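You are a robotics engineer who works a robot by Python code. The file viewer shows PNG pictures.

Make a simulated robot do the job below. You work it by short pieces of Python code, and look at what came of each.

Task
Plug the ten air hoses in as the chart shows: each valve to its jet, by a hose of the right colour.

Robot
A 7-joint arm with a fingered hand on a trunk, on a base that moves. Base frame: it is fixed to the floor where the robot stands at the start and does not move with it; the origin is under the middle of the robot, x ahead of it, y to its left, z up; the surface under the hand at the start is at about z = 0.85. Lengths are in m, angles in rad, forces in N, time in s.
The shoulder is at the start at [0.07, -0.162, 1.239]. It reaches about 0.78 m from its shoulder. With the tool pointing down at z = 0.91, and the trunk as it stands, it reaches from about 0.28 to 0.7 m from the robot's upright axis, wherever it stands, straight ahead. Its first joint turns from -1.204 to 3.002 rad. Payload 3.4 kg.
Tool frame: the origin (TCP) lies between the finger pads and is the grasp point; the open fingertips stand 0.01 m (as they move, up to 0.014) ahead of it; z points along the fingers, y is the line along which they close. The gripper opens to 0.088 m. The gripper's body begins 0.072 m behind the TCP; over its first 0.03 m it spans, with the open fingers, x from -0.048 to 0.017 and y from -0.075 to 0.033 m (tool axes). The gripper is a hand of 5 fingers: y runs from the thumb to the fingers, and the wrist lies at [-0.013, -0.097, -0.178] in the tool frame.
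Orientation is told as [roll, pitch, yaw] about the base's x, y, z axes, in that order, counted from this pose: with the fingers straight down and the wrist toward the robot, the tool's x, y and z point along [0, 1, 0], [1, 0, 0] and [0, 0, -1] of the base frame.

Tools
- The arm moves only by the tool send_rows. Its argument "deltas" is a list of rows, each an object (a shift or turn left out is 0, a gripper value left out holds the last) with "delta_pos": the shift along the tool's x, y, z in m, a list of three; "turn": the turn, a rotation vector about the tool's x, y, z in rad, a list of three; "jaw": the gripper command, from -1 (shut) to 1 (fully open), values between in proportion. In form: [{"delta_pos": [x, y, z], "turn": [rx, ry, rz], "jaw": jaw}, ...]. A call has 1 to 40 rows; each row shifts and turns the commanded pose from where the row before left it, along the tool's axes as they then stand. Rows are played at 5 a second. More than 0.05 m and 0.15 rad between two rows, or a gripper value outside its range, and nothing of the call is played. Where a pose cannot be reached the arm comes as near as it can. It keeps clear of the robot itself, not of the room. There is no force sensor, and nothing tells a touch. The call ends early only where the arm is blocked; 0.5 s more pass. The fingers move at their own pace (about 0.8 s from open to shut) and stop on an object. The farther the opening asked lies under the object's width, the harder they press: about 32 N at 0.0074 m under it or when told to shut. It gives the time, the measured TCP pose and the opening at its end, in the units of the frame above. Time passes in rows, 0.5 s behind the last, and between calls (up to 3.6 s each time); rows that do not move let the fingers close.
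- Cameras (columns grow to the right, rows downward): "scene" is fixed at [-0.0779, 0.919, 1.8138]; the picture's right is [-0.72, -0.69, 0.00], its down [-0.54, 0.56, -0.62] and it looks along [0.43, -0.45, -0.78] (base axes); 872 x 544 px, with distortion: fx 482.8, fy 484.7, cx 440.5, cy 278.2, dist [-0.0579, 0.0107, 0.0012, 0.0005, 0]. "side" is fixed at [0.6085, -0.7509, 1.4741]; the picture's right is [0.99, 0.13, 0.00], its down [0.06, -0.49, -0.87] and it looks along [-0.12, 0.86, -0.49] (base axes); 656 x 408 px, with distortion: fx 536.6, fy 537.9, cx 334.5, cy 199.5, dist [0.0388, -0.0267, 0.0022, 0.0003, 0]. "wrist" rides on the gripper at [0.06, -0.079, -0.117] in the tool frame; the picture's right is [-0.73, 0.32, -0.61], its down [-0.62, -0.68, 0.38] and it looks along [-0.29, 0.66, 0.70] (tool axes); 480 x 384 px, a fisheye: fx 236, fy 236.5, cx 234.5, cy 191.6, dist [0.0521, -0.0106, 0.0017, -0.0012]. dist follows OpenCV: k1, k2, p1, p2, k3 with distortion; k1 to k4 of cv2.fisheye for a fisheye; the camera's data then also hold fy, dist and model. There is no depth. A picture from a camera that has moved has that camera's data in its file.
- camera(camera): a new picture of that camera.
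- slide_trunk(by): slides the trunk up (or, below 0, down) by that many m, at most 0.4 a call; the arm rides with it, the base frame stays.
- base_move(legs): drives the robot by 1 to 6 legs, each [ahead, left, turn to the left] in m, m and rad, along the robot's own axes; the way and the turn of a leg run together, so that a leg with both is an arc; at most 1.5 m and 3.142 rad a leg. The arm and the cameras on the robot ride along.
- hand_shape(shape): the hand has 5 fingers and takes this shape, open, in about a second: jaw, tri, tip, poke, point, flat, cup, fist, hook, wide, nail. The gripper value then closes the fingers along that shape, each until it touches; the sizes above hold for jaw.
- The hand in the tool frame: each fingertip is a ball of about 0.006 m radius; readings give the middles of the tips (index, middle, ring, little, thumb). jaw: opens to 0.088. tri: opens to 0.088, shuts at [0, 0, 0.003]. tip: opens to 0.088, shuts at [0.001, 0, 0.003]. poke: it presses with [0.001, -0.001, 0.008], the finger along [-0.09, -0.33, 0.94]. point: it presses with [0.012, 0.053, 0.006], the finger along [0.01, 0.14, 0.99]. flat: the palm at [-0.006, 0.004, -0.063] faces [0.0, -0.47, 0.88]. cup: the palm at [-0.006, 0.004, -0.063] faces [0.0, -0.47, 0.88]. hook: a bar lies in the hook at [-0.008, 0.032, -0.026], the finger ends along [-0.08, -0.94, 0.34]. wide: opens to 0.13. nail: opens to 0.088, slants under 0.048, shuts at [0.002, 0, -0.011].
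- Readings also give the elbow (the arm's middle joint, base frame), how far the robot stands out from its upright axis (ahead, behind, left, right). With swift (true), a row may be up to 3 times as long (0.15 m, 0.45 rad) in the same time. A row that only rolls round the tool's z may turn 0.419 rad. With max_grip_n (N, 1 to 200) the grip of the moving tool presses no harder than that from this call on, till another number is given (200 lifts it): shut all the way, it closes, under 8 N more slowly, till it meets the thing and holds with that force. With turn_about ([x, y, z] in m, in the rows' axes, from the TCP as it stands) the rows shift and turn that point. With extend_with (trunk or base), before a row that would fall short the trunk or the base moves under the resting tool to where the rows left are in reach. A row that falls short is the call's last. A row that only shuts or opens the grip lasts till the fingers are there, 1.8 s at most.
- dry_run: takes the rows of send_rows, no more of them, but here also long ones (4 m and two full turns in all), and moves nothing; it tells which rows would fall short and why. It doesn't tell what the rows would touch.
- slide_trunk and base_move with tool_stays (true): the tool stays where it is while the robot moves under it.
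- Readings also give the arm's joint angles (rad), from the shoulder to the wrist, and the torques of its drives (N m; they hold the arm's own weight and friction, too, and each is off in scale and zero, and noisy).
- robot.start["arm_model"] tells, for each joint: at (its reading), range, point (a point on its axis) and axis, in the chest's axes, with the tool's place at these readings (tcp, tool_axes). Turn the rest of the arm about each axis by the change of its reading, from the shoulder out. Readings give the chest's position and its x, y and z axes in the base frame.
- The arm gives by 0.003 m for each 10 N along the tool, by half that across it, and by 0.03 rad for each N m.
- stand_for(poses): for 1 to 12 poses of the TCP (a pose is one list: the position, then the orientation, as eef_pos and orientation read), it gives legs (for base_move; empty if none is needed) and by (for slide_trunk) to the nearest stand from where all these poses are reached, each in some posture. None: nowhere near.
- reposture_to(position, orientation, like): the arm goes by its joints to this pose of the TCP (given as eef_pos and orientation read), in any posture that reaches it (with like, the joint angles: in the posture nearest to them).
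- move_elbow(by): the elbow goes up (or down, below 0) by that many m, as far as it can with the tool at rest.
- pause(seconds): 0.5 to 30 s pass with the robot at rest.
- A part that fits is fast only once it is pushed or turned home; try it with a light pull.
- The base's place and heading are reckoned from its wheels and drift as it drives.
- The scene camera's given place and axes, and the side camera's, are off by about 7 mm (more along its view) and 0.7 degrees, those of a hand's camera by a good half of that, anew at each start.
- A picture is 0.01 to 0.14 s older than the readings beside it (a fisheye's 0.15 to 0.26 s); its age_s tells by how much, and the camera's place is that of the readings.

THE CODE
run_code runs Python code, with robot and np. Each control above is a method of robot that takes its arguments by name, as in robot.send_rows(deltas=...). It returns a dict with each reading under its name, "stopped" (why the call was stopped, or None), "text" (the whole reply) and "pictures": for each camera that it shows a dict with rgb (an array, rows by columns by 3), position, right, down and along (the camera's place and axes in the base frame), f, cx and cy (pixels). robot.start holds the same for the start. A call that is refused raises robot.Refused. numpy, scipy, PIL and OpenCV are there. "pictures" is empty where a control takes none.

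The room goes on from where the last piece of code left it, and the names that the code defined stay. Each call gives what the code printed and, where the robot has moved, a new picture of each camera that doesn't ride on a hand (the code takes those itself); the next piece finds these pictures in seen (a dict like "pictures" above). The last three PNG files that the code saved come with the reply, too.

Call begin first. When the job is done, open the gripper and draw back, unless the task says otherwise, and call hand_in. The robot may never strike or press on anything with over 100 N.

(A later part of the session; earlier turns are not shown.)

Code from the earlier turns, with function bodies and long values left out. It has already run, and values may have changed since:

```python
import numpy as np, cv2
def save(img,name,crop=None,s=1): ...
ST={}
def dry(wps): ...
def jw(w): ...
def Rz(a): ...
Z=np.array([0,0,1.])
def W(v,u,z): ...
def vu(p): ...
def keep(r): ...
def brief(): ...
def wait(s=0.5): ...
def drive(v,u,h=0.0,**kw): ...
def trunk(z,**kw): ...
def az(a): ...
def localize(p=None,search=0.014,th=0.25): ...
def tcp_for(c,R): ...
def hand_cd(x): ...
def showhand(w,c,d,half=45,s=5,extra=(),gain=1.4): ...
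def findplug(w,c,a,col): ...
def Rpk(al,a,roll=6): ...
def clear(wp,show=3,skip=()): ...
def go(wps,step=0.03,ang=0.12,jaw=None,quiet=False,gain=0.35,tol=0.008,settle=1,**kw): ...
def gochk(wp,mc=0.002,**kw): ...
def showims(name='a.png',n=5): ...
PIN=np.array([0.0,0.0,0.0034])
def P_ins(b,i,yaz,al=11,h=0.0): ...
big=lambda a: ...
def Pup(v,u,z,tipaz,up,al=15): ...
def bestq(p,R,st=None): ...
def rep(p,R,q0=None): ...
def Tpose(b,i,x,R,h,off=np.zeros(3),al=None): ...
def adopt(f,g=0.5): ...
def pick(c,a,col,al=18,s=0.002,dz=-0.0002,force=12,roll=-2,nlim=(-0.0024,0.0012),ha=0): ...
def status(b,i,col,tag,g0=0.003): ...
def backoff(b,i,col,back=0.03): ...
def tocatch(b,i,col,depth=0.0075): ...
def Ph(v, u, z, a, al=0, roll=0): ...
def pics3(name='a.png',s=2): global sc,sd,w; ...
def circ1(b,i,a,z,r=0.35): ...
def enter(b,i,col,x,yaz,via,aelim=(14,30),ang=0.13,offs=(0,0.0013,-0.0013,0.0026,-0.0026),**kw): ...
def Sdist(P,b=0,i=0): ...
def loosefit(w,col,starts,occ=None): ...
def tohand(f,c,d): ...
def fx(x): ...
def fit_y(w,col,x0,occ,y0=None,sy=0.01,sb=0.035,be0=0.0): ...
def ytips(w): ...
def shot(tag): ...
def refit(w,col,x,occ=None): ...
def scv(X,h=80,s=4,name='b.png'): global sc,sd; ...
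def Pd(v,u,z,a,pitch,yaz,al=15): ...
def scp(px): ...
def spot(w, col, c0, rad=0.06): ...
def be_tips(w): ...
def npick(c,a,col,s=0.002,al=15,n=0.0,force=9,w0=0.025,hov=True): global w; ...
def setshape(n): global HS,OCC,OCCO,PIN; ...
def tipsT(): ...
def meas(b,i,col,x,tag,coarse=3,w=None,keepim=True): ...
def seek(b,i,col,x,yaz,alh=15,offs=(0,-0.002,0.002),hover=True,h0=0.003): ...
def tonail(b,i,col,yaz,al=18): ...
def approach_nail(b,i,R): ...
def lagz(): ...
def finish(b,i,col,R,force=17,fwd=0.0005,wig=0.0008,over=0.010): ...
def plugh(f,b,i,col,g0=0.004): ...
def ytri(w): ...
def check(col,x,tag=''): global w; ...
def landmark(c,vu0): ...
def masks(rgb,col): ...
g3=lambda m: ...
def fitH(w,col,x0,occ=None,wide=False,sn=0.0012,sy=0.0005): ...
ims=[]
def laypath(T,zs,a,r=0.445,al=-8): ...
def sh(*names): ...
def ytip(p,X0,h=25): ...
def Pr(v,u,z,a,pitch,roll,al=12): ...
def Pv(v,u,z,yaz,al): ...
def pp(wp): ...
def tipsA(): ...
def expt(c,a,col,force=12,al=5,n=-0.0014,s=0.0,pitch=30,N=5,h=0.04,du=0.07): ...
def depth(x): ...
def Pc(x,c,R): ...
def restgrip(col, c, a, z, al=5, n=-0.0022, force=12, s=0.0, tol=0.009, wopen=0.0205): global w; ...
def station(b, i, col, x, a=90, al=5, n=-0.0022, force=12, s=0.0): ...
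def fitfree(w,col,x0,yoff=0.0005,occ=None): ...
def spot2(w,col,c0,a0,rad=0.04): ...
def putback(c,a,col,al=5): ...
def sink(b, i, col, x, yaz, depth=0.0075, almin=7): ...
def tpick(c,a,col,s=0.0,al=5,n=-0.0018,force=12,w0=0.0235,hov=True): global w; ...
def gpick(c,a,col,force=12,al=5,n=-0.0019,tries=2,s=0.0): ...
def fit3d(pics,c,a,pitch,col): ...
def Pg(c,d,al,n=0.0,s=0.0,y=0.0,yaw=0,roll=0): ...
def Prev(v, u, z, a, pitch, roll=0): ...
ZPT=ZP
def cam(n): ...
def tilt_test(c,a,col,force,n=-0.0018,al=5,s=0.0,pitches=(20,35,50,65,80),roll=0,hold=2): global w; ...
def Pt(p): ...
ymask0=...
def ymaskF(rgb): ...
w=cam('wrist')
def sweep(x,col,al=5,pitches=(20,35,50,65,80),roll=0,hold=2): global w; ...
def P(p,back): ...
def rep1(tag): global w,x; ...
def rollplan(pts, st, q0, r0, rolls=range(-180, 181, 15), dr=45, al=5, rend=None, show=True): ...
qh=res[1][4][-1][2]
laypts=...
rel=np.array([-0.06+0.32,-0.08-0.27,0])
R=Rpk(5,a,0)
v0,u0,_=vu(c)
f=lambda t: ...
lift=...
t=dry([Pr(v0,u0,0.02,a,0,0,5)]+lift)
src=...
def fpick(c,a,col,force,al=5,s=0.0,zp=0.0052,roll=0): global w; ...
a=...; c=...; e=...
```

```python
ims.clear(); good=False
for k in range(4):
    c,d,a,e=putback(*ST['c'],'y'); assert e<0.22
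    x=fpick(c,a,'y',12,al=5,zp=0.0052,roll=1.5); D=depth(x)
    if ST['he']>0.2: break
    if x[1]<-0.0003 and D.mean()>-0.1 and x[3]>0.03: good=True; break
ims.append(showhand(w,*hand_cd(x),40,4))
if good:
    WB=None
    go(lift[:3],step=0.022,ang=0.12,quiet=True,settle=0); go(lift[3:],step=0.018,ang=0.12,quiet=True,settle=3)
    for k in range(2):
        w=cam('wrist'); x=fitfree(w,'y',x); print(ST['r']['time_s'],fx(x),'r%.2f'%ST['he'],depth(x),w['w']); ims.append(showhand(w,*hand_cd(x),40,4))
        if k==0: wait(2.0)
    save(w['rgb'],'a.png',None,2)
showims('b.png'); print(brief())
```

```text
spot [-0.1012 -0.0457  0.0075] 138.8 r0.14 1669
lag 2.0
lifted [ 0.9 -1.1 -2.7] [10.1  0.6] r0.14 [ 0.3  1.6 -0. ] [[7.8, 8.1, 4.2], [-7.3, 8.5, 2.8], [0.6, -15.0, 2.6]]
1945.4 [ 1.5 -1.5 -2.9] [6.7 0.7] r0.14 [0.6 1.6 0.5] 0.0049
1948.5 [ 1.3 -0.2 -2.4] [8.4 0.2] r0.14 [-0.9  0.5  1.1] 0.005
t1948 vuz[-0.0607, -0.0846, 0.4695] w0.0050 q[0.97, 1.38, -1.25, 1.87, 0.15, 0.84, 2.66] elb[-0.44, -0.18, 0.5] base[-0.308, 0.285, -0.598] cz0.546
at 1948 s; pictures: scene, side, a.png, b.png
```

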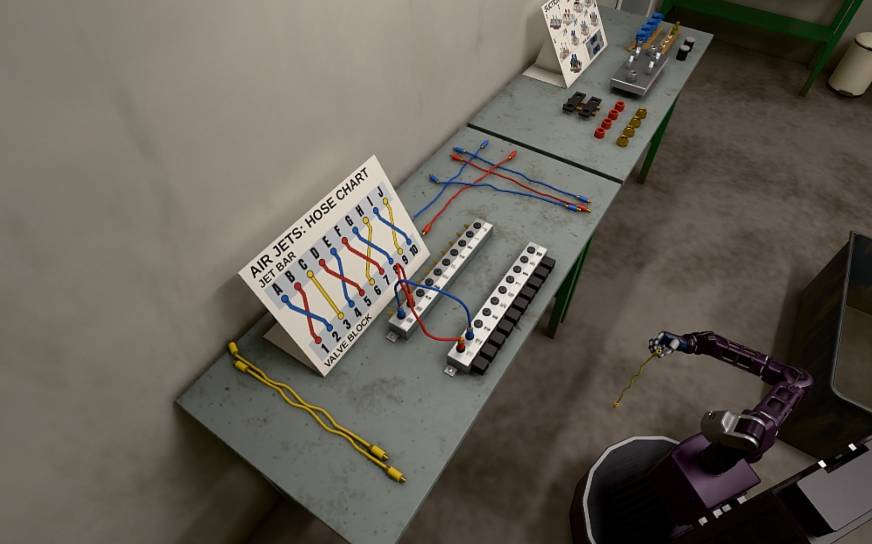

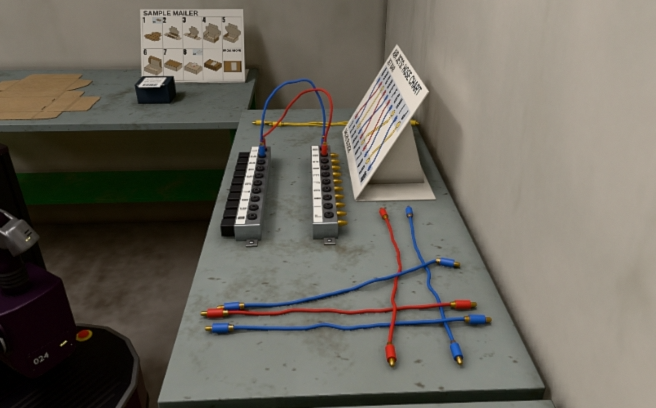

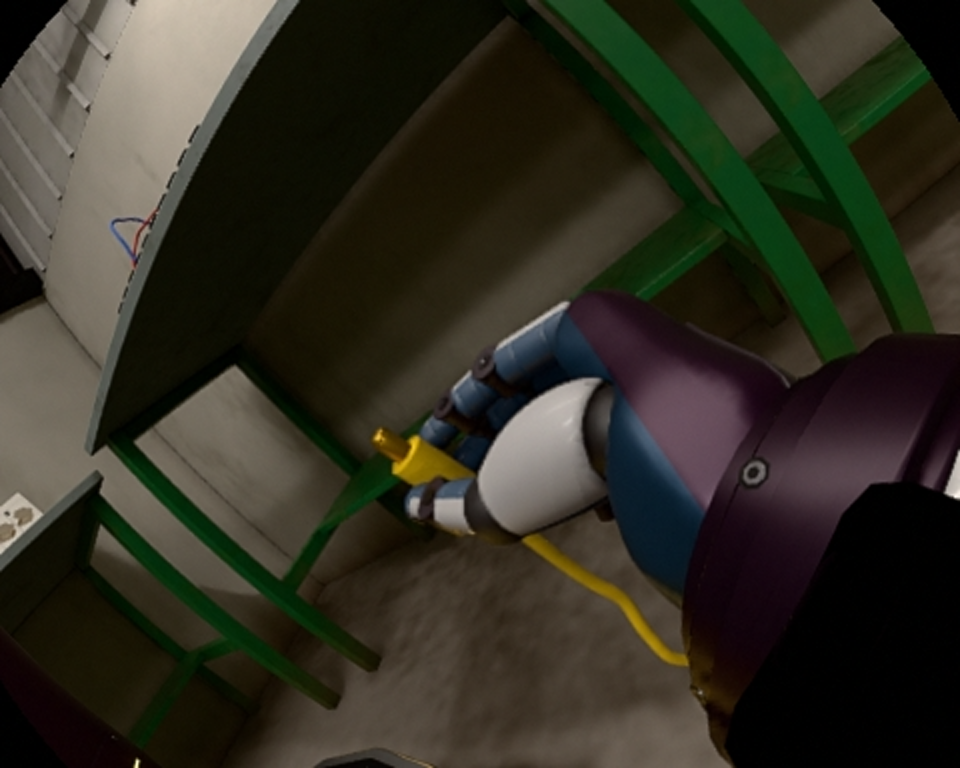

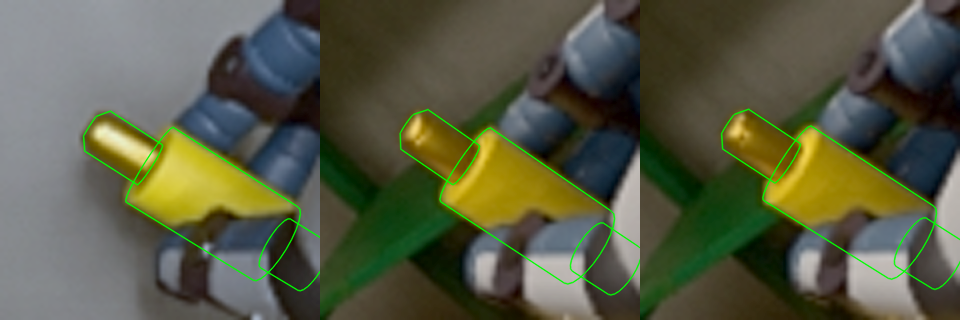

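```python
ims.clear(); ZP=ZPT
def gq(tag,col='y'):
    global x,w
    w=cam('wrist'); x=fitfree(w,col,x); print(tag,ST['r']['time_s'],fx(x),'r%.2f'%ST['he'],depth(x),w['w']); ims.append(showhand(w,*hand_cd(x),40,4)); return ST['he']<0.24 and -0.0045<x[1]<0.0013 and -12<np.degrees(x[3])<22
try:
    trunk(0.94); trunk(1.33); trunk(1.44)
    assert gq('up')
    drive(-0.08,0.24,0.2)
    assert gq('table')
    rl=[0,20,25,15,0,0,0,0,0]; P9=[(0.38,0.05,1.355,100,-80),(0.385,-0.05,1.34,100,-80)]+laypts
    lay=[Pr(*p,r_,5) for p,r_ in zip(P9,rl)]
    t=dry(lay); print(t[:200]); assert t.startswith('every')
    go(lay[:2],step=0.014,ang=0.1,quiet=True,settle=2); gq('over')
finally:
    pics3('a.png'); showims('b.png'); print(brief())
```

```text
trunk t1954 vuz[-0.0598, -0.0852, 0.8616] w0.0049 q[1.03, 1.38, -1.31, 1.87, 0.15, 0.83, 2.66] elb[-0.44, -0.17, 0.9] base[-0.308, 0.285, -0.598] cz0.937 
trunk t1959 vuz[-0.0623, -0.0863, 1.2546] w0.0049 q[1.03, 1.38, -1.31, 1.88, 0.16, 0.83, 2.66] elb[-0.45, -0.18, 1.29] base[-0.308, 0.285, -0.598] cz1.330 
trunk t1961 vuz[-0.061, -0.0849, 1.3663] w0.0050 q[1.04, 1.38, -1.32, 1.88, 0.16, 0.83, 2.66] elb[-0.45, -0.18, 1.41] base[-0.308, 0.285, -0.598] cz1.442 
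up 1961.2 [ 0.9  0.4 -2.2] [10.1  0.4] r0.12 [-3.3  0.4 -0.4] 0.005
drive t1965 vuz[0.3517, 0.1319, 1.3675] w0.0045 q[1.04, 1.38, -1.32, 1.88, 0.16, 0.83, 2.66] elb[0.14, -0.2, 1.4] base[-0.077, 0.234, 0.156] cz1.440 
table 1964.9 [ 1.5 -0.7 -2. ] [7.4 0.2] r0.08 [ 0.5  1.2 -0.3] 0.0045
every row is in reach
fingertips at the last pose, as now bent (base frame): [[0.349, 0.415, 0.861], [0.355, 0.402, 0.861], [0.349, 0.379, 0.917], [0.352, 0.37, 0.92], [0.331, 0.401, 0.861]]
over 1971.0 [ 1.2  0.1 -2.1] [7.1 1.1] r0.11 [-1.8  0.1 -1. ] 0.0055
t1971 vuz[0.3848, -0.0513, 1.3408] w0.0055 q[0.99, 1.79, -1.49, 1.83, 0.62, 0.71, 2.26] elb[0.03, -0.22, 1.46] base[-0.077, 0.234, 0.156] cz1.440
at 1974 s; pictures: scene, side, a.png, b.png
```

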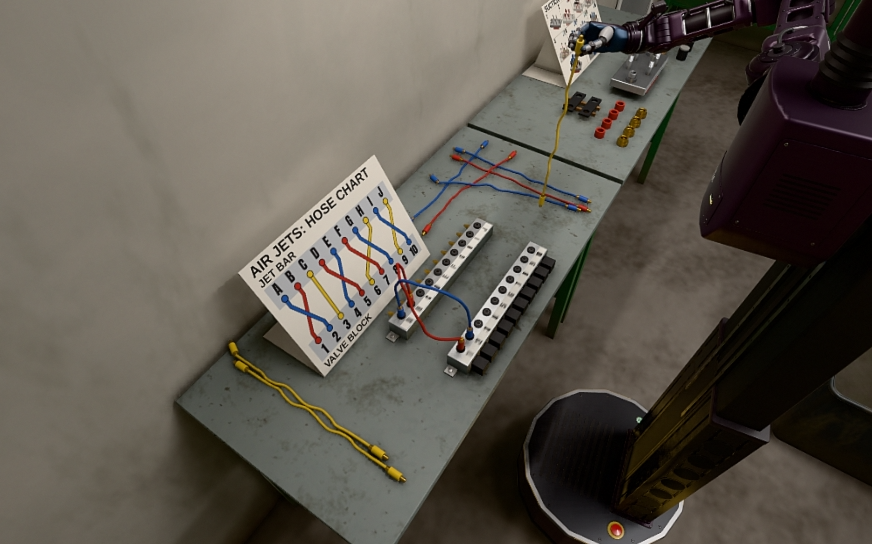

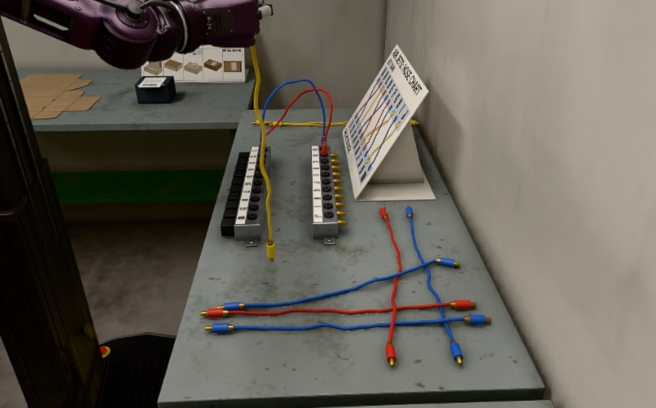

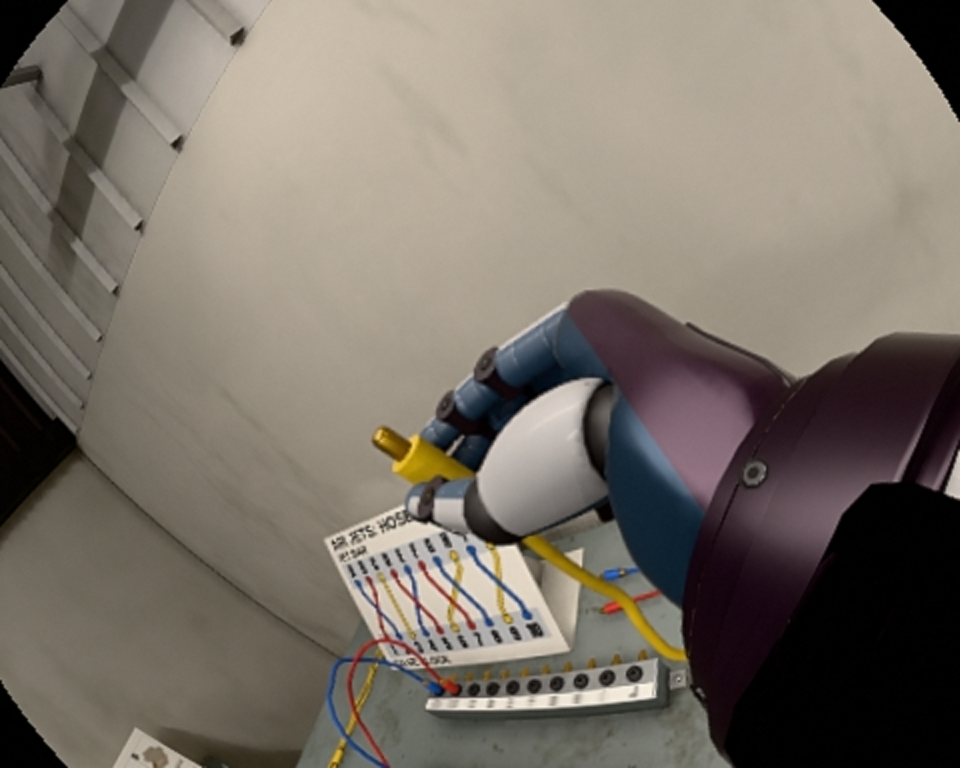

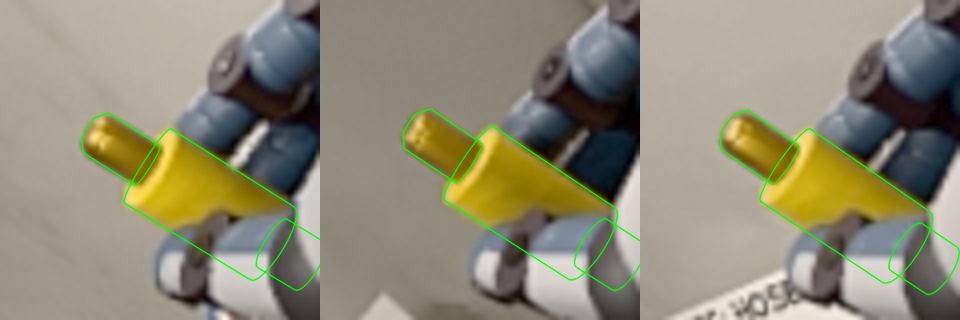

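```python
ims.clear(); ymask=ymask0
w2=localize(w,search=0.018); print(brief())
laypts=[(0.375,-0.058,1.33,100,-82),(0.375,-0.055,1.295,100,-82),(0.38,0.065,1.265,100,-70),(0.39,0.185,1.20,98,-55),(0.398,0.275,1.11,96,-42),(0.406,0.318,1.01,94,-27),(0.412,0.335,0.93,92,-13),(0.413,0.337,0.885,92,-4)]
lay=[Pr(*p,r_,5) for p,r_ in zip(laypts,[20,22,15,0,0,0,0,0])]
t=dry(lay); print(t[:100]); clear(lay); assert t.startswith('every')
go(lay[:2],step=0.012,quiet=True,settle=0); go(lay[2:6],step=0.028,ang=0.12,quiet=True,settle=3)
gq('mid'); w=localize(w); pics3('a.png'); print(brief())
```

```text
localize: too few sockets 0
t1971 vuz[0.3848, -0.0513, 1.3408] w0.0055 q[0.99, 1.79, -1.49, 1.83, 0.62, 0.71, 2.26] elb[0.03, -0.22, 1.46] base[-0.077, 0.234, 0.156] cz1.440 
every row is in reach
fingertips at the last pose, as now bent (base frame): [[0.351, 0.415, 0.886],
clear [('valve', 15, 'thip', '48/48'), ('vsock', 19, 'thip', '48/48'), ('jet', 22, 'idip', '48/48')]
mid 1984.2 [ 0.8 -0.6 -3.3] [10.1 -0. ] r0.14 [-1.5  1.3  1.5] 0.0045
localize n 5 good 5 shift [-0.5 -0.7 -1.4] yaw 0.0026 tilt [-0.0002 -0.0001] res 0.06
t1984 vuz[0.4055, 0.3166, 1.0135] w0.0045 q[0.64, 0.54, -1.27, 1.65, 0.2, -0.73, 1.62] elb[0.21, -0.03, 1.22] base[-0.077, 0.232, 0.159] cz1.439
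at 1984 s; pictures: scene, side, a.png
```

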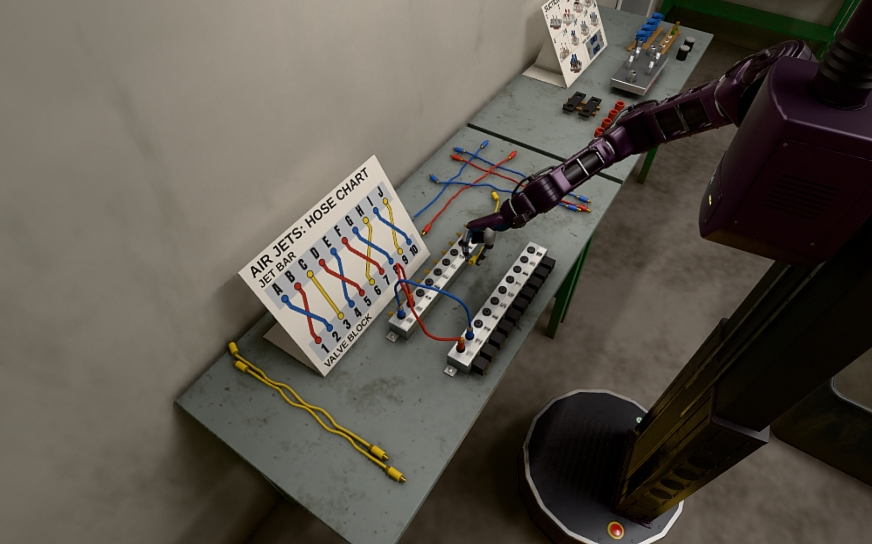

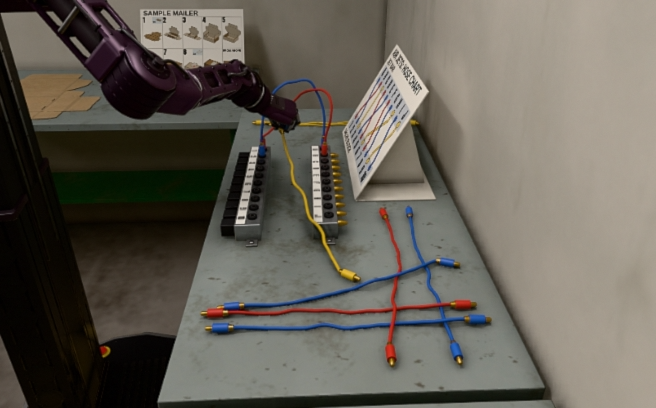

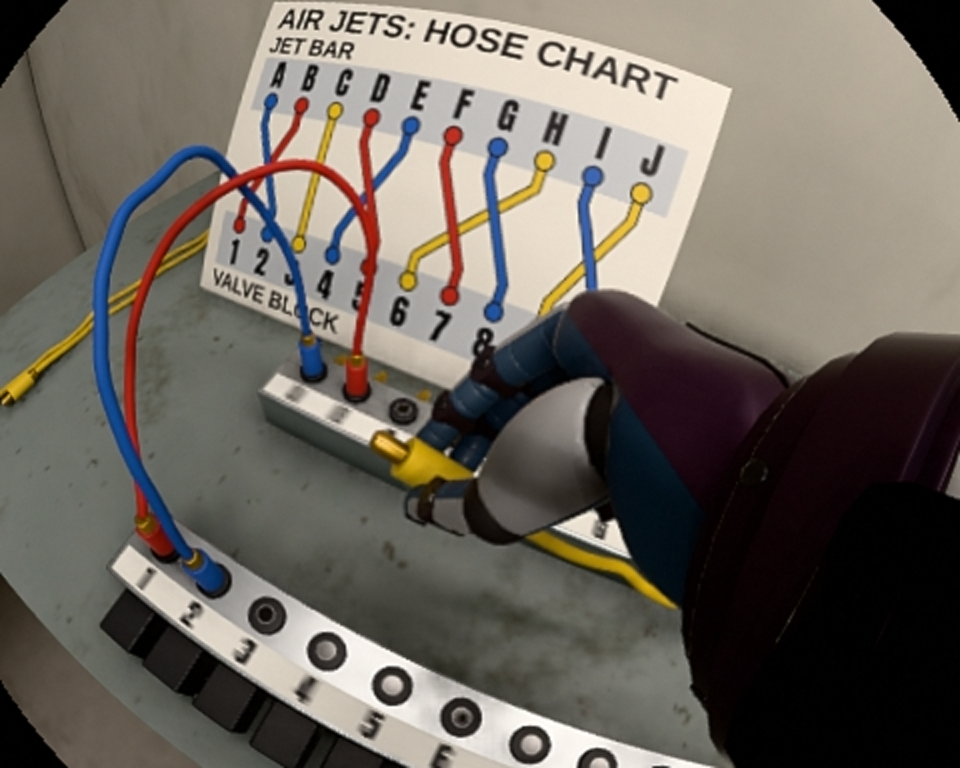

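```python
ims.clear()
go(lay[6:],step=0.02,quiet=True,settle=0)
c,d,a,e=putback(W(0.412,0.337,ZP),97,'y')
go([(ST['p']+0.05*Z,ST['R'])],step=0.02,quiet=True,settle=0)
drive(-0.13,0.18,0.94,tool_stays=True); wait(0.5); w=localize()
gochk([Ph(*vu(c-0.014*az(a))[:2],0.888,a,5)],step=0.02,quiet=True,settle=3); w=localize()
c,d,a,e=spot2(w,'y',c,a,0.03)
path=[Pr(0.40,0.335,0.93,102,-14,0,5),Pr(0.365,0.335,1.03,108,-32,10,5),Pr(0.325,0.335,1.13,114,-48,25,5),Pr(0.32,0.335,1.165,116,-54,35,5),
      Pr(0.325,0.32,1.12,114,-20,65,5),Pr(0.33,0.32,1.05,112,20,85,5),Pr(0.335,0.335,1.0,115,55,85,5),Pr(0.342,0.362,0.965,130,78,68,5)]
pp(path); print(dry([Ph(*vu(c)[:2],0.87,a,5)]+path+[P_ins(0,2,108,13,0.02),P_ins(0,2,108,8,0)])[:300]); clear(path); pics3('a.png')
```

```text
spot [0.4115 0.3376 0.8578] 97.0 r0.10 1477
drive t2000 vuz[0.4153, 0.3227, 0.9378] w0.0239 q[0.44, 0.97, -1.16, 1.52, 0.18, -0.96, 1.88] elb[0.29, 0.07, 1.27] base[-0.131, 0.182, 0.933] cz1.440 
localize n 6 good 6 shift [-1.4  5.4 -0.2] yaw 0.0054 tilt [ 0.0003 -0.001 ] res 0.09
localize n 6 good 6 shift [-0.2 -1.1 -0.4] yaw 0.0007 tilt [ 0.0007 -0.0024] res 0.15
spot [0.4118 0.3374 0.8578] 96.8 r0.09 1515
[0.4   0.335 0.93 ] xaz 102 x.z 0.33 yaz 12 y.z -0.00 cam [0.308 0.328 1.079]
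[0.365 0.335 1.03 ] xaz 109 x.z 0.60 yaz 13 y.z 0.15 cam [0.263 0.276 1.16 ]
[0.325 0.335 1.13 ] xaz 117 x.z 0.79 yaz 5 y.z 0.28 cam [0.208 0.246 1.225]
[0.32  0.335 1.165] xaz 121 x.z 0.85 yaz -4 y.z 0.34 cam [0.19  0.246 1.241]
[0.325 0.32  1.12 ] xaz 119 x.z 0.38 yaz -12 y.z 0.85 cam [0.151 0.301 1.114]
[0.33 0.32 1.05] xaz 117 x.z -0.33 yaz 98 y.z 0.94 cam [0.185 0.281 0.959]
[0.335 0.335 1.   ] xaz 124 x.z -0.81 yaz 109 y.z 0.57 cam [0.216 0.238 0.915]
[0.342 0.362 0.965] xaz 149 x.z -0.97 yaz 108 y.z 0.19 cam [0.229 0.239 0.912]
every row is in reach
fingertips at the last pose, as now bent (base frame): [[0.261, 0.455, 0.902], [0.263, 0.456, 0.917], [0.231, 0.413, 0.938], [0.229, 0.409, 0.947], [0.279, 0.421, 0.91]]
clear [('plug0_1', 37, 'idip', '48/48'), ('coil', 40, 'cam', '48/48'), ('vsock', 44, 'thip', '0/48')]
at 2002 s; pictures: scene, side, a.png
```

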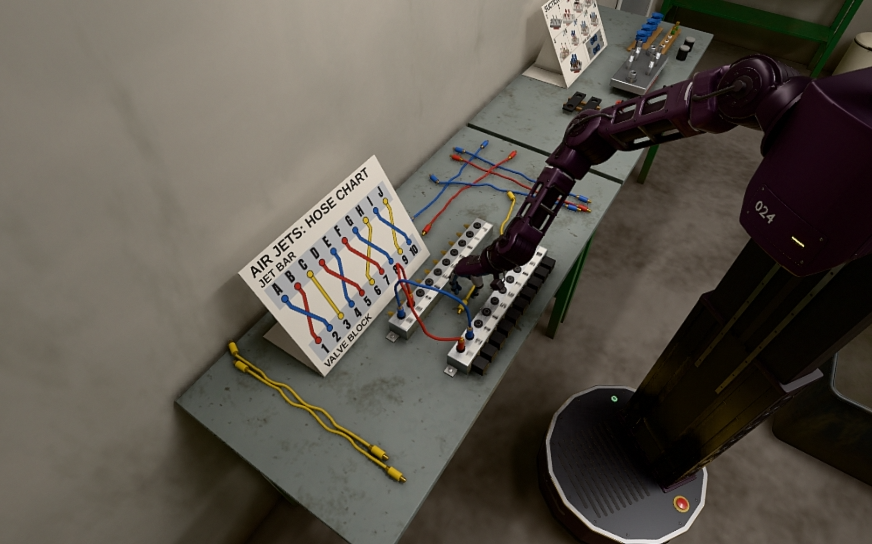

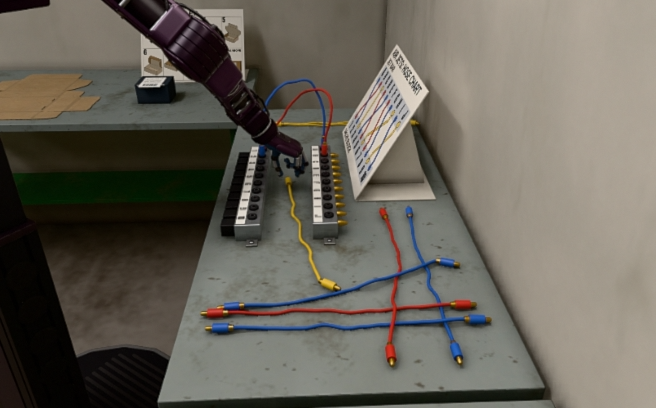

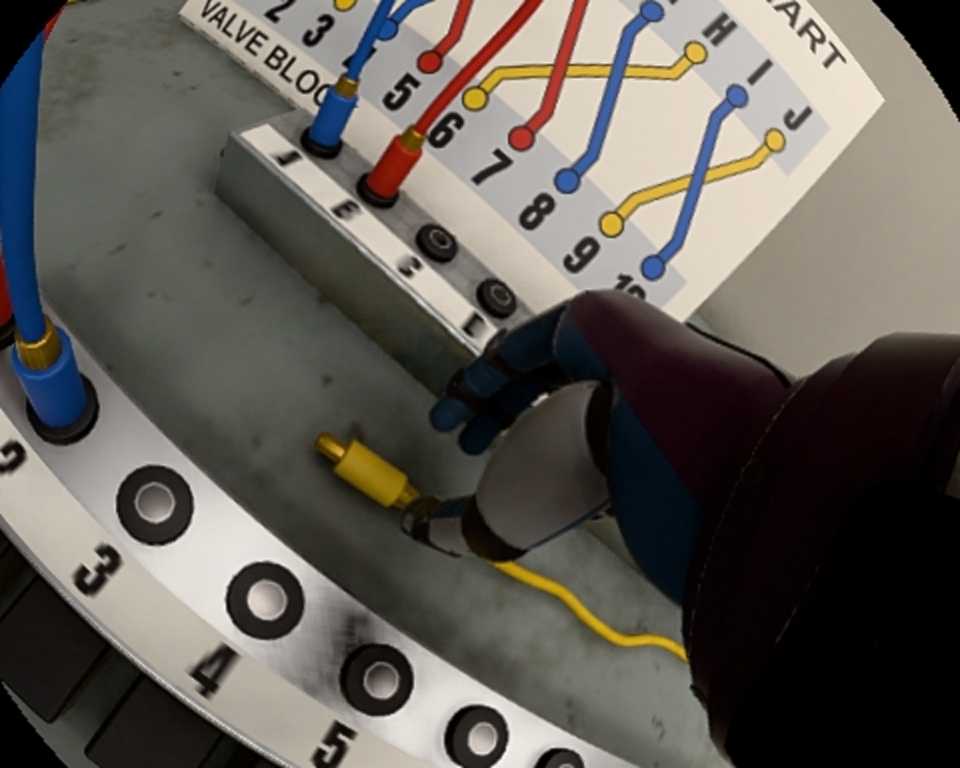

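```python
import inspect, glob, os, re
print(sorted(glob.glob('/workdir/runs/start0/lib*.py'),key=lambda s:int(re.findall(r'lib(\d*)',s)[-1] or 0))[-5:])
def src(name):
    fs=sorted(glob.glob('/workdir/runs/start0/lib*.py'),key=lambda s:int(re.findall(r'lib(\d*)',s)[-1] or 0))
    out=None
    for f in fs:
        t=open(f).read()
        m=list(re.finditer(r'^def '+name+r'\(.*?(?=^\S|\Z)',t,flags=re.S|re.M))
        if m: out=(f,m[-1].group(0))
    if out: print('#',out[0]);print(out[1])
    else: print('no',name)
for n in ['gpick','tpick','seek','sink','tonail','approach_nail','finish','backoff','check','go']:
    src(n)
print(c,a)
for p,R in path: print(np.round(vu(p),3),np.round(R[:,2],2))
```

```text
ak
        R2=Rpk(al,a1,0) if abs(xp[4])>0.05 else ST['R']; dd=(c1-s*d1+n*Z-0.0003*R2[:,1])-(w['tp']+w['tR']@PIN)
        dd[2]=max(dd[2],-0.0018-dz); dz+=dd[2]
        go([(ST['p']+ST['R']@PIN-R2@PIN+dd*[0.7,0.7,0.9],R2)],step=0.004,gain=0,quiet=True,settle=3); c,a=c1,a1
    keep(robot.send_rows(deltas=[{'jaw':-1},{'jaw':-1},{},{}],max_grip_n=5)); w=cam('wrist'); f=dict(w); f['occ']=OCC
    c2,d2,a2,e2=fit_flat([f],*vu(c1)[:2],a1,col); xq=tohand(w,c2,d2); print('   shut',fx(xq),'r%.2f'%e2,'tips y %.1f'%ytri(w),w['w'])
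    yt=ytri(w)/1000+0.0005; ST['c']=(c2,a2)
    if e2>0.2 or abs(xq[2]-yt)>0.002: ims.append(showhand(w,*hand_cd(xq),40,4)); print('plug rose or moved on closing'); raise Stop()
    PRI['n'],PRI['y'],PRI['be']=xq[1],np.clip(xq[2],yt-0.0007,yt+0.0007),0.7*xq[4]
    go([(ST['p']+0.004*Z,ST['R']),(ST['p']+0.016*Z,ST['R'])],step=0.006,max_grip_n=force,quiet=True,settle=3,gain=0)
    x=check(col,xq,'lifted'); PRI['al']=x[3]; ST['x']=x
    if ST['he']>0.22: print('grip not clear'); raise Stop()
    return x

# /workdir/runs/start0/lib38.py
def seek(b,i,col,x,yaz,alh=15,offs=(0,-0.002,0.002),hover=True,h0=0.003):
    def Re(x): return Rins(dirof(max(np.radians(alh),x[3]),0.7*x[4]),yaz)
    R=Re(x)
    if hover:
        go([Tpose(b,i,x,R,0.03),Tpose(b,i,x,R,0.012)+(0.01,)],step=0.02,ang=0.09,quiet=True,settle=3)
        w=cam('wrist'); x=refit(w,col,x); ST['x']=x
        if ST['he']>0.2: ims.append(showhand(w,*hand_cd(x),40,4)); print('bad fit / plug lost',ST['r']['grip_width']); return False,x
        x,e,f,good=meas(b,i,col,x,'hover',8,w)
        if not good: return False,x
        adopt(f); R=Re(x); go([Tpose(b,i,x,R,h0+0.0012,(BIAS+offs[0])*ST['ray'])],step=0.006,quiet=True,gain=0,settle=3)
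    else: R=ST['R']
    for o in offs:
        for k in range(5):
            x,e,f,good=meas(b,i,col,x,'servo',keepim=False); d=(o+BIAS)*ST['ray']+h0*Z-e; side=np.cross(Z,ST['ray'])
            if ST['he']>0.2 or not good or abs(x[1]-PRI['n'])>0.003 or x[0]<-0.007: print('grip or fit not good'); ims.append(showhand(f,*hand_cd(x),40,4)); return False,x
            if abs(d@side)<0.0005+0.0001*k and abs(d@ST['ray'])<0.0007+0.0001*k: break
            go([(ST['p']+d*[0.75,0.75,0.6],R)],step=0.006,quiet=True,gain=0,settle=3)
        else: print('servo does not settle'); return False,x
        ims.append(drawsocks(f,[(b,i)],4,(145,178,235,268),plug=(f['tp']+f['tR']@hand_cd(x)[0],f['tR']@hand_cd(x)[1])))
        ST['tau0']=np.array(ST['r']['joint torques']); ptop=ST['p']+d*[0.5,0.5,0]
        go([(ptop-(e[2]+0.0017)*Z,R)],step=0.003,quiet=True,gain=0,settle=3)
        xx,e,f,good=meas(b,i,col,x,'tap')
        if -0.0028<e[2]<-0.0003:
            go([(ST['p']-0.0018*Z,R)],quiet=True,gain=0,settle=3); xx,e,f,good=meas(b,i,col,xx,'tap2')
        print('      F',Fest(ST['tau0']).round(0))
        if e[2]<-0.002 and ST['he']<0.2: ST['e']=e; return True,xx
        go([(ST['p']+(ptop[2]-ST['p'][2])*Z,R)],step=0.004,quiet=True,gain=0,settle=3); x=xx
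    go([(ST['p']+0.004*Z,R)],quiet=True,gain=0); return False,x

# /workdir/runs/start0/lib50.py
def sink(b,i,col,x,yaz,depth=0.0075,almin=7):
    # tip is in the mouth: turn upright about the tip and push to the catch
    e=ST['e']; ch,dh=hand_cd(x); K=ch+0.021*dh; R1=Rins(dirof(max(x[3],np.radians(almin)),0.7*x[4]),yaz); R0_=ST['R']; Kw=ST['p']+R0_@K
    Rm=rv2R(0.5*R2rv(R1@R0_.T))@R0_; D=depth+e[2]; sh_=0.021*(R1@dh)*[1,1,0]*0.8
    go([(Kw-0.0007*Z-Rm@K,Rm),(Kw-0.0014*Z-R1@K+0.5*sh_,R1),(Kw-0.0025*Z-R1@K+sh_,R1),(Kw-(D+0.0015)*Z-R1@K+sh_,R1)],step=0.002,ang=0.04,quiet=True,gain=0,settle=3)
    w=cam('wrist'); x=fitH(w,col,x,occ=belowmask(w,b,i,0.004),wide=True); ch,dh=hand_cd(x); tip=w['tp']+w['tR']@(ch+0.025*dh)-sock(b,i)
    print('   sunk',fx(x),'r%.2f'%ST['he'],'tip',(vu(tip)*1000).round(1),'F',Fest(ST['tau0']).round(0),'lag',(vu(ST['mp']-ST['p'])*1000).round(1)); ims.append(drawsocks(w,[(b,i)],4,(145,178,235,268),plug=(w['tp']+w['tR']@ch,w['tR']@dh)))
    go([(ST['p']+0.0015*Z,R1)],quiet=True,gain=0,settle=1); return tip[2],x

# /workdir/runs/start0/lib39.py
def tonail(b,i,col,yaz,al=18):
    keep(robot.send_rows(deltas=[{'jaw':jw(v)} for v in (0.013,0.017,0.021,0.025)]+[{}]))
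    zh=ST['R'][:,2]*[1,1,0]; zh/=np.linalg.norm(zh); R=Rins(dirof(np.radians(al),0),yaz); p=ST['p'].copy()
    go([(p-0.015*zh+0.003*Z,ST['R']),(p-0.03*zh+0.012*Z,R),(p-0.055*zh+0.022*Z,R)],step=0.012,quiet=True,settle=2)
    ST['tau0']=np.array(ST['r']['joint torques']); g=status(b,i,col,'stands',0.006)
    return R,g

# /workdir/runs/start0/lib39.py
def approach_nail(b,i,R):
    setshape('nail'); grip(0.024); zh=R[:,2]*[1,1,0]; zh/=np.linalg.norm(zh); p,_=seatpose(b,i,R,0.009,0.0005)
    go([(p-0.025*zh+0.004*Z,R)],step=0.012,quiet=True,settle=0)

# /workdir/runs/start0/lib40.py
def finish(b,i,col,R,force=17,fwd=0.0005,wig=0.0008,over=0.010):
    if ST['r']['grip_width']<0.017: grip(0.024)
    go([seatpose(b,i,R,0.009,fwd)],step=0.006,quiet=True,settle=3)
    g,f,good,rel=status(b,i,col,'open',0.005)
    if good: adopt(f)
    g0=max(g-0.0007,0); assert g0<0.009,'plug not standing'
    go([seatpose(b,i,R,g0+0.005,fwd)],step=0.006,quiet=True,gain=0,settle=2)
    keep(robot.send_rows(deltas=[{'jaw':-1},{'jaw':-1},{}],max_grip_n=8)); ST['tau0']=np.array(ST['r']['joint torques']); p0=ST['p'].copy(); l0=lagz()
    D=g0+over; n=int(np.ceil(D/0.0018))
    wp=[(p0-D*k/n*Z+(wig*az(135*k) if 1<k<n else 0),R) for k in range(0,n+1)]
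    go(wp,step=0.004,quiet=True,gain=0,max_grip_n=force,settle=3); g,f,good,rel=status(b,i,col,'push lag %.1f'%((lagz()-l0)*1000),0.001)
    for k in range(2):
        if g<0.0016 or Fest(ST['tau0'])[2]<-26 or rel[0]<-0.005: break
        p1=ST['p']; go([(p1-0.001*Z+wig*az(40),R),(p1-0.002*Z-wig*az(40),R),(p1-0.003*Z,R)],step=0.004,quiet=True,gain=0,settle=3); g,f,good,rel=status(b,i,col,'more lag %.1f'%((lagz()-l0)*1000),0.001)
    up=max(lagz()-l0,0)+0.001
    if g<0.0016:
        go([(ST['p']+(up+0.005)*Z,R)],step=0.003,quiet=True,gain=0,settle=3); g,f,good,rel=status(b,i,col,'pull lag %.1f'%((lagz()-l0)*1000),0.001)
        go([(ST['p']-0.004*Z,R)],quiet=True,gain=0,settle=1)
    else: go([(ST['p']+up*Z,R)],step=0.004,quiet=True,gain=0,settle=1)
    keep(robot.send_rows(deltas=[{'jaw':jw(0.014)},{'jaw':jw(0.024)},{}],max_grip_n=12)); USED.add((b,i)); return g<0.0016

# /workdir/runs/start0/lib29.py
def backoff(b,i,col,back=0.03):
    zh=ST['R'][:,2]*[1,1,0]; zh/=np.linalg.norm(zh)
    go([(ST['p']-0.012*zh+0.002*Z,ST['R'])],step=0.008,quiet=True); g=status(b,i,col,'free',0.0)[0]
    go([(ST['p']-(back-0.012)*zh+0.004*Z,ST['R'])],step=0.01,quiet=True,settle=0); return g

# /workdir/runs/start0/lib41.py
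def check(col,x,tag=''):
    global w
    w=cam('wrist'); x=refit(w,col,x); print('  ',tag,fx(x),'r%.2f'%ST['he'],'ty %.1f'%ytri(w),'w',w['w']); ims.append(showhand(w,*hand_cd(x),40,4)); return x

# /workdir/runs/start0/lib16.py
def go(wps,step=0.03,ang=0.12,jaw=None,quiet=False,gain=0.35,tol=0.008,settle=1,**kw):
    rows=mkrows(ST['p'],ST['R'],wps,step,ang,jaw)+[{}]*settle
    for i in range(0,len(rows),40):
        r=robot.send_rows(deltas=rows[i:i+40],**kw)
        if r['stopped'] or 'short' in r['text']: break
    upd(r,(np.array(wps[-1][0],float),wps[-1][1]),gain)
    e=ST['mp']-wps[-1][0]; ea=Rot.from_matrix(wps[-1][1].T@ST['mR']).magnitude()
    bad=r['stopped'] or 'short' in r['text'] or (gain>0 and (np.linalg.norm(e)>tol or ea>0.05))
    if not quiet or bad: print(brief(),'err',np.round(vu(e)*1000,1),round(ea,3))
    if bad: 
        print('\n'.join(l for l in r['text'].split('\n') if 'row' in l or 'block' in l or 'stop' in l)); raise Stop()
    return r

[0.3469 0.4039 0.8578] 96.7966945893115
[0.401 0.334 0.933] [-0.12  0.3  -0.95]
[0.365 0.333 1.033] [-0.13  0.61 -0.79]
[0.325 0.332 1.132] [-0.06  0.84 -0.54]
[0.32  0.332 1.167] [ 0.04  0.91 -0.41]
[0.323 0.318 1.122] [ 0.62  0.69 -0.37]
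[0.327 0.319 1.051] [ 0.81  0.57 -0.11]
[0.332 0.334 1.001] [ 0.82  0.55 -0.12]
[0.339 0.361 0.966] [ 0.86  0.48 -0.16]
at 2002 s; pictures: none, as the robot has not moved
```

```python
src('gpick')
ims.clear()
x=gpick(c,a,'y')
go(path[:4],step=0.025,ang=0.09,quiet=True,settle=3)
x=check('y',x,'high')
showims('a.png')
s=cam('scene'); sd=cam('side')
print(brief())
```

```text
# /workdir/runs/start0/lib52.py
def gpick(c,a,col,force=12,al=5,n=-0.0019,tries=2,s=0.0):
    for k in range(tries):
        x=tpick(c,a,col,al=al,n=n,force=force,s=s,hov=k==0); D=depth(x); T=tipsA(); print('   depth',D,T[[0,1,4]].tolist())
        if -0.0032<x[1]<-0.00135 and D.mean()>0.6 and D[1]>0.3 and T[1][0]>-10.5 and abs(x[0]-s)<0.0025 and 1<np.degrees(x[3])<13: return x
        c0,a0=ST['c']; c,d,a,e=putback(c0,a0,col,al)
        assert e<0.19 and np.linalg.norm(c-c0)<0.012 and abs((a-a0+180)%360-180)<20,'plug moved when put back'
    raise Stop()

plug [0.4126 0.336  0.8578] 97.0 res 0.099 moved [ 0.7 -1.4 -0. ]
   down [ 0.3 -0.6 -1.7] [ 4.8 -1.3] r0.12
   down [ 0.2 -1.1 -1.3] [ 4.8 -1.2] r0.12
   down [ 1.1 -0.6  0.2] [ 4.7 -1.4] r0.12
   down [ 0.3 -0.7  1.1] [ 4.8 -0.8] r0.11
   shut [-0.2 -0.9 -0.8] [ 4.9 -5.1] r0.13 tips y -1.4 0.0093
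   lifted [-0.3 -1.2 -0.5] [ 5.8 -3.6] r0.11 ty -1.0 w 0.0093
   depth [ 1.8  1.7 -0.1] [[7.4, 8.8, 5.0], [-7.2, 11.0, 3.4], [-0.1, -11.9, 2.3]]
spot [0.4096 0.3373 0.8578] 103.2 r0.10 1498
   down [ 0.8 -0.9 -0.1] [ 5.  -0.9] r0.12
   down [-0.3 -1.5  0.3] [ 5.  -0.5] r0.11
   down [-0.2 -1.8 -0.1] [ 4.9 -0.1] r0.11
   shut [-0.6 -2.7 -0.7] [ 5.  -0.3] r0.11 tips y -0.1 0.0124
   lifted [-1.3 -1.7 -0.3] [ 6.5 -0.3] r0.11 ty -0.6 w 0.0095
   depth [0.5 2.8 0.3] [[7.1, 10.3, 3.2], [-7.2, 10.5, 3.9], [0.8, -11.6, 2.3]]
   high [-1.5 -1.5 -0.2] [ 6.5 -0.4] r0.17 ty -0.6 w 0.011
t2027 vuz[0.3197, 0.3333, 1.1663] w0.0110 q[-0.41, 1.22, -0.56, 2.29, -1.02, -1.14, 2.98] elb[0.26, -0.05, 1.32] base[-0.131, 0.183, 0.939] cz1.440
at 2027 s; pictures: scene, side, a.png
```

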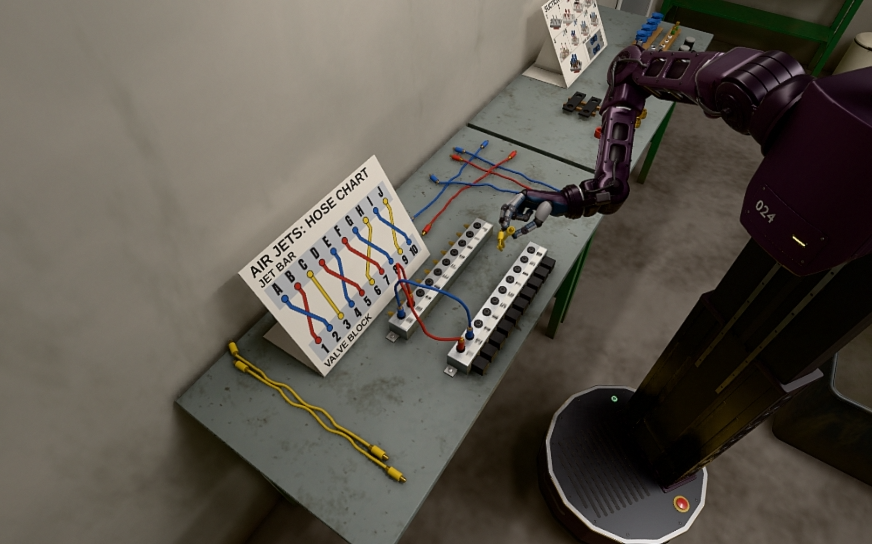

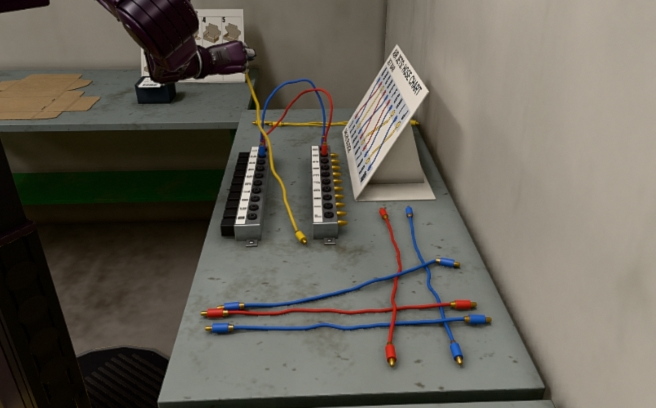

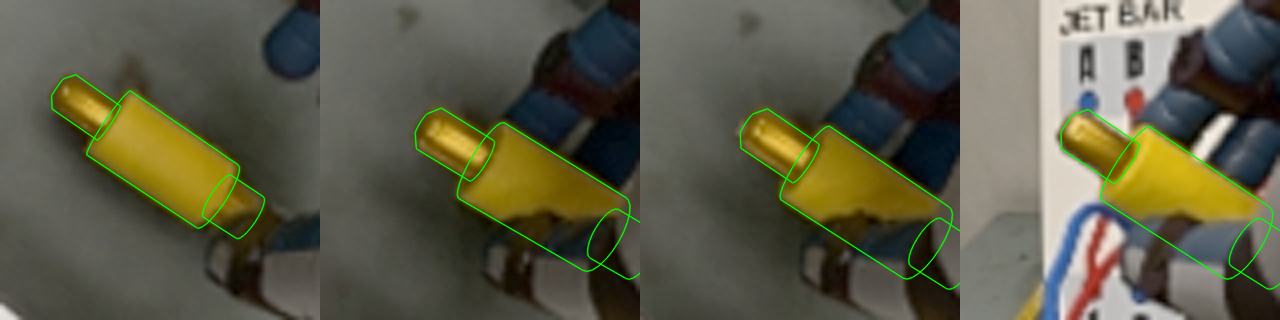

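```python
ims.clear()
go(path[4:],step=0.025,ang=0.1,quiet=True,settle=2)
x=check('y',x,'pitched')
ok=False
if ST['he']<0.22 and x[3]>np.radians(-4):
    ok,x=seek(0,2,'y',x,108,alh=13)
    print(ok)
    if ok:
        d,x=sink(0,2,'y',x,108,almin=8)
showims('a.png')
print(brief())
```

```text
pitched [-0.9 -1.4 -0.3] [ 4.3 -0. ] r0.12 ty -0.6 w 0.0111
   hover [-0.9 -1.3 -0.3] [3.4 0.1] r0.12 ray 1.1 side 0.4 z 11.0 tilt [-9. -3.] 88 [ 0.1  0.1 -0.7]
   servo [-1.  -1.3 -0.3] [3.2 0. ] r0.14 ray 0.3 side -1.6 z 5.7 tilt [-9. -3.] 69 [ 1.4 -0.2  0.6]
   servo [-1.1 -1.2 -0.3] [ 1.4 -0.1] r0.13 ray -0.4 side -0.2 z 3.8 tilt [-11.  -4.] 55 [1.  0.  0.3]
   tap [-1.7 -0.7 -0.4] [-17.7  -0.3] r0.14 ray -5.0 side 4.4 z 1.8 tilt [-28.  -9.] 45 [ 0.5 -0.   0.4]
      F [-1. -0. -2.]
   servo [-0.2 -0.6 -0.4] [-20.3   0.1] r0.12 ray -5.9 side 5.4 z 5.1 tilt [-30. -10.] 55 [ 1.2  0.5 -0.2]
   servo [-0.5 -0.6 -0.4] [-21.3  -0.4] r0.13 ray -3.4 side 1.0 z 4.4 tilt [-30. -10.] 52 [ 0.1 -0.1  0.4]
   servo [-0.6 -0.6 -0.4] [-21.9  -0.7] r0.14 ray -2.6 side 0.0 z 4.2 tilt [-31. -11.] 48 [0.7 0.1 0.3]
   tap [-0.6 -0.7 -0.4] [-20.1   0.1] r0.16 ray -0.8 side 0.7 z -1.6 tilt [-30. -10.] 36 [0.6 0.6 0.5]
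   tap2 [-1.1 -0.8 -0.4] [-17.9  -0. ] r0.16 ray -0.4 side 0.5 z -3.0 tilt [-28.  -9.] 31 [ 0.4 -0.  -0.7]
      F [-2. -0. -3.]
True
   sunk [-12.3   0.7  -1. ] [-9.6 -0.2] r0.46 tip [-3.  -3.8 -0.2] F [ 0.  0. -4.] lag [-2.2 -1.1  1.4]
t2050 vuz[0.3399, 0.3804, 0.908] w0.0103 q[-0.05, 0.4, -0.54, 0.98, -2.32, -0.71, 1.4] elb[0.13, 0.09, 1.15] base[-0.131, 0.183, 0.939] cz1.442
at 2050 s; pictures: scene, side, a.png
```

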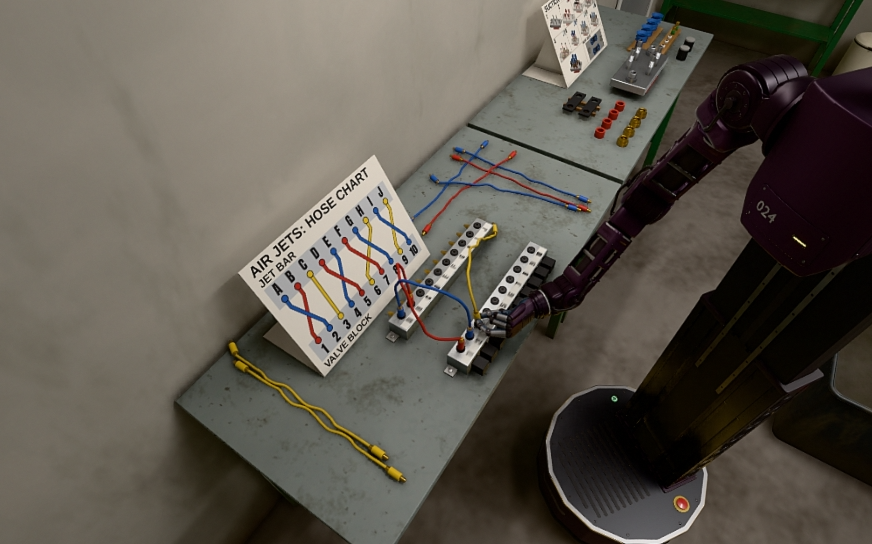

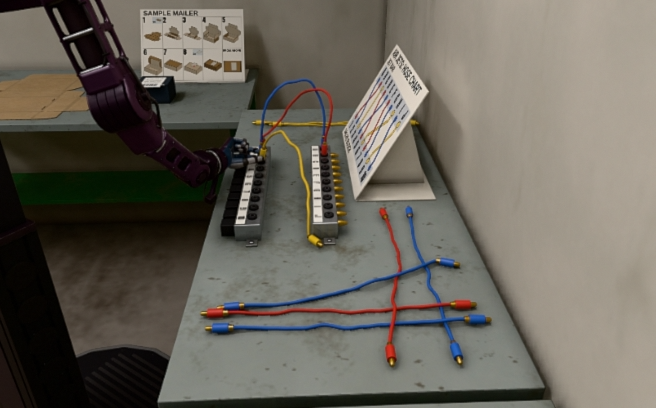

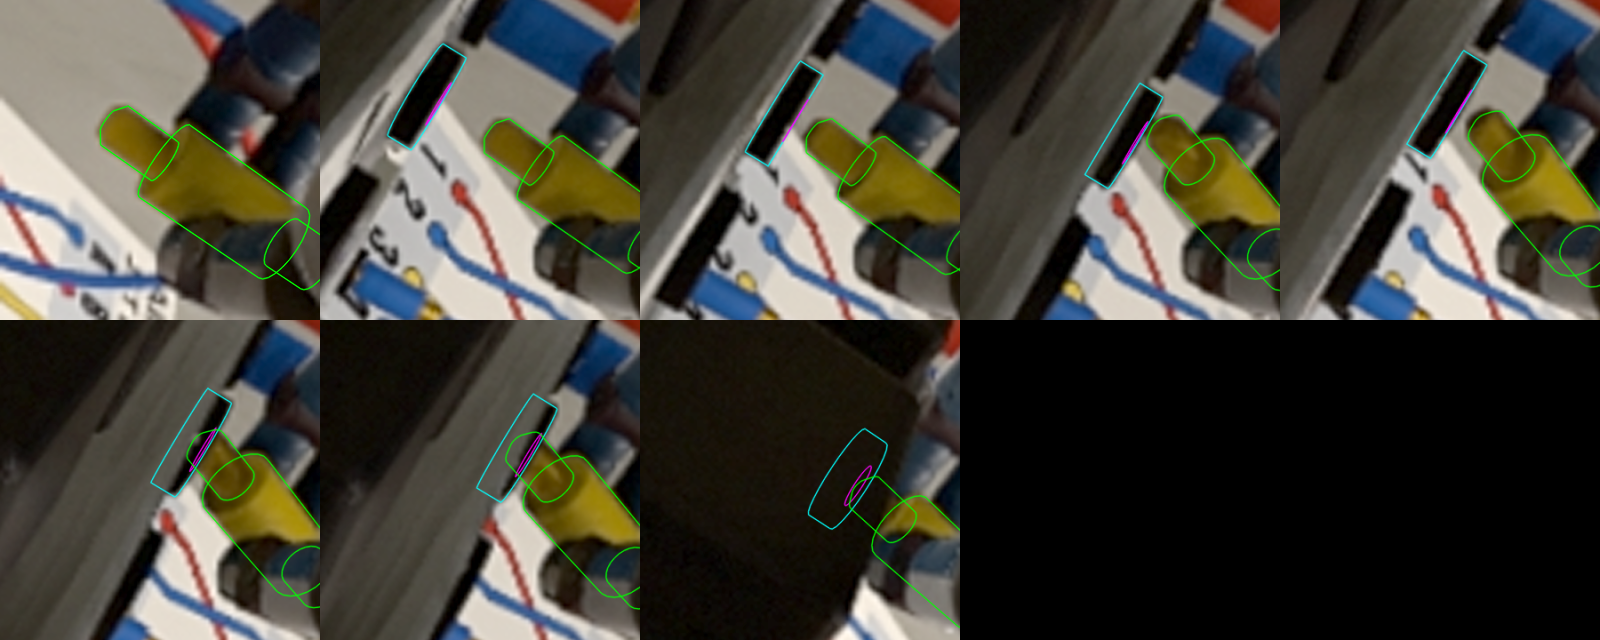

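```python
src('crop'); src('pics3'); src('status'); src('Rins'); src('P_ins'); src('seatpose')
from PIL import Image
import cv2
sd=cam('side'); s=cam('scene'); w=cam('wrist')
A=cv2.resize(sd['rgb'][120:190,225:295],None,fx=8,fy=8,interpolation=cv2.INTER_CUBIC)
B=cv2.resize(s['rgb'][285:355,445:515],None,fx=8,fy=8,interpolation=cv2.INTER_CUBIC)
C=cv2.resize(w['rgb'],(700,560))
Image.fromarray(np.hstack([A,B,C])).save('a.png')
print(vu(w['position']))
```

```text
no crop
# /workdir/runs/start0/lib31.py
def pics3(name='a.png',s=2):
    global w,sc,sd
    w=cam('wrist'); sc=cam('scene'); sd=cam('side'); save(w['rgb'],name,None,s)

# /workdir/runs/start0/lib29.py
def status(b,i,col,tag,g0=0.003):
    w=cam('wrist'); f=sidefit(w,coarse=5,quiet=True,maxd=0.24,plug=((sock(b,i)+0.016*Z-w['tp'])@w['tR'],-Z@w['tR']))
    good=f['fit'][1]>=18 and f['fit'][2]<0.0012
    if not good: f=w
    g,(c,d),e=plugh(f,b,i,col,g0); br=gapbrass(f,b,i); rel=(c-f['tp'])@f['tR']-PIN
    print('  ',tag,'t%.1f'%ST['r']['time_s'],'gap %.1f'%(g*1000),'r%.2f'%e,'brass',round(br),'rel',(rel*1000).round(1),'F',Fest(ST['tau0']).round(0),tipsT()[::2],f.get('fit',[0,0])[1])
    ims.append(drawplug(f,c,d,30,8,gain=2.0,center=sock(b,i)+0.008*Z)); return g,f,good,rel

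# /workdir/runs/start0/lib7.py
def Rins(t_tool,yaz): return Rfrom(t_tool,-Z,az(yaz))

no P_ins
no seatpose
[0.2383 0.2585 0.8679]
at 2050 s; pictures: a.png
```

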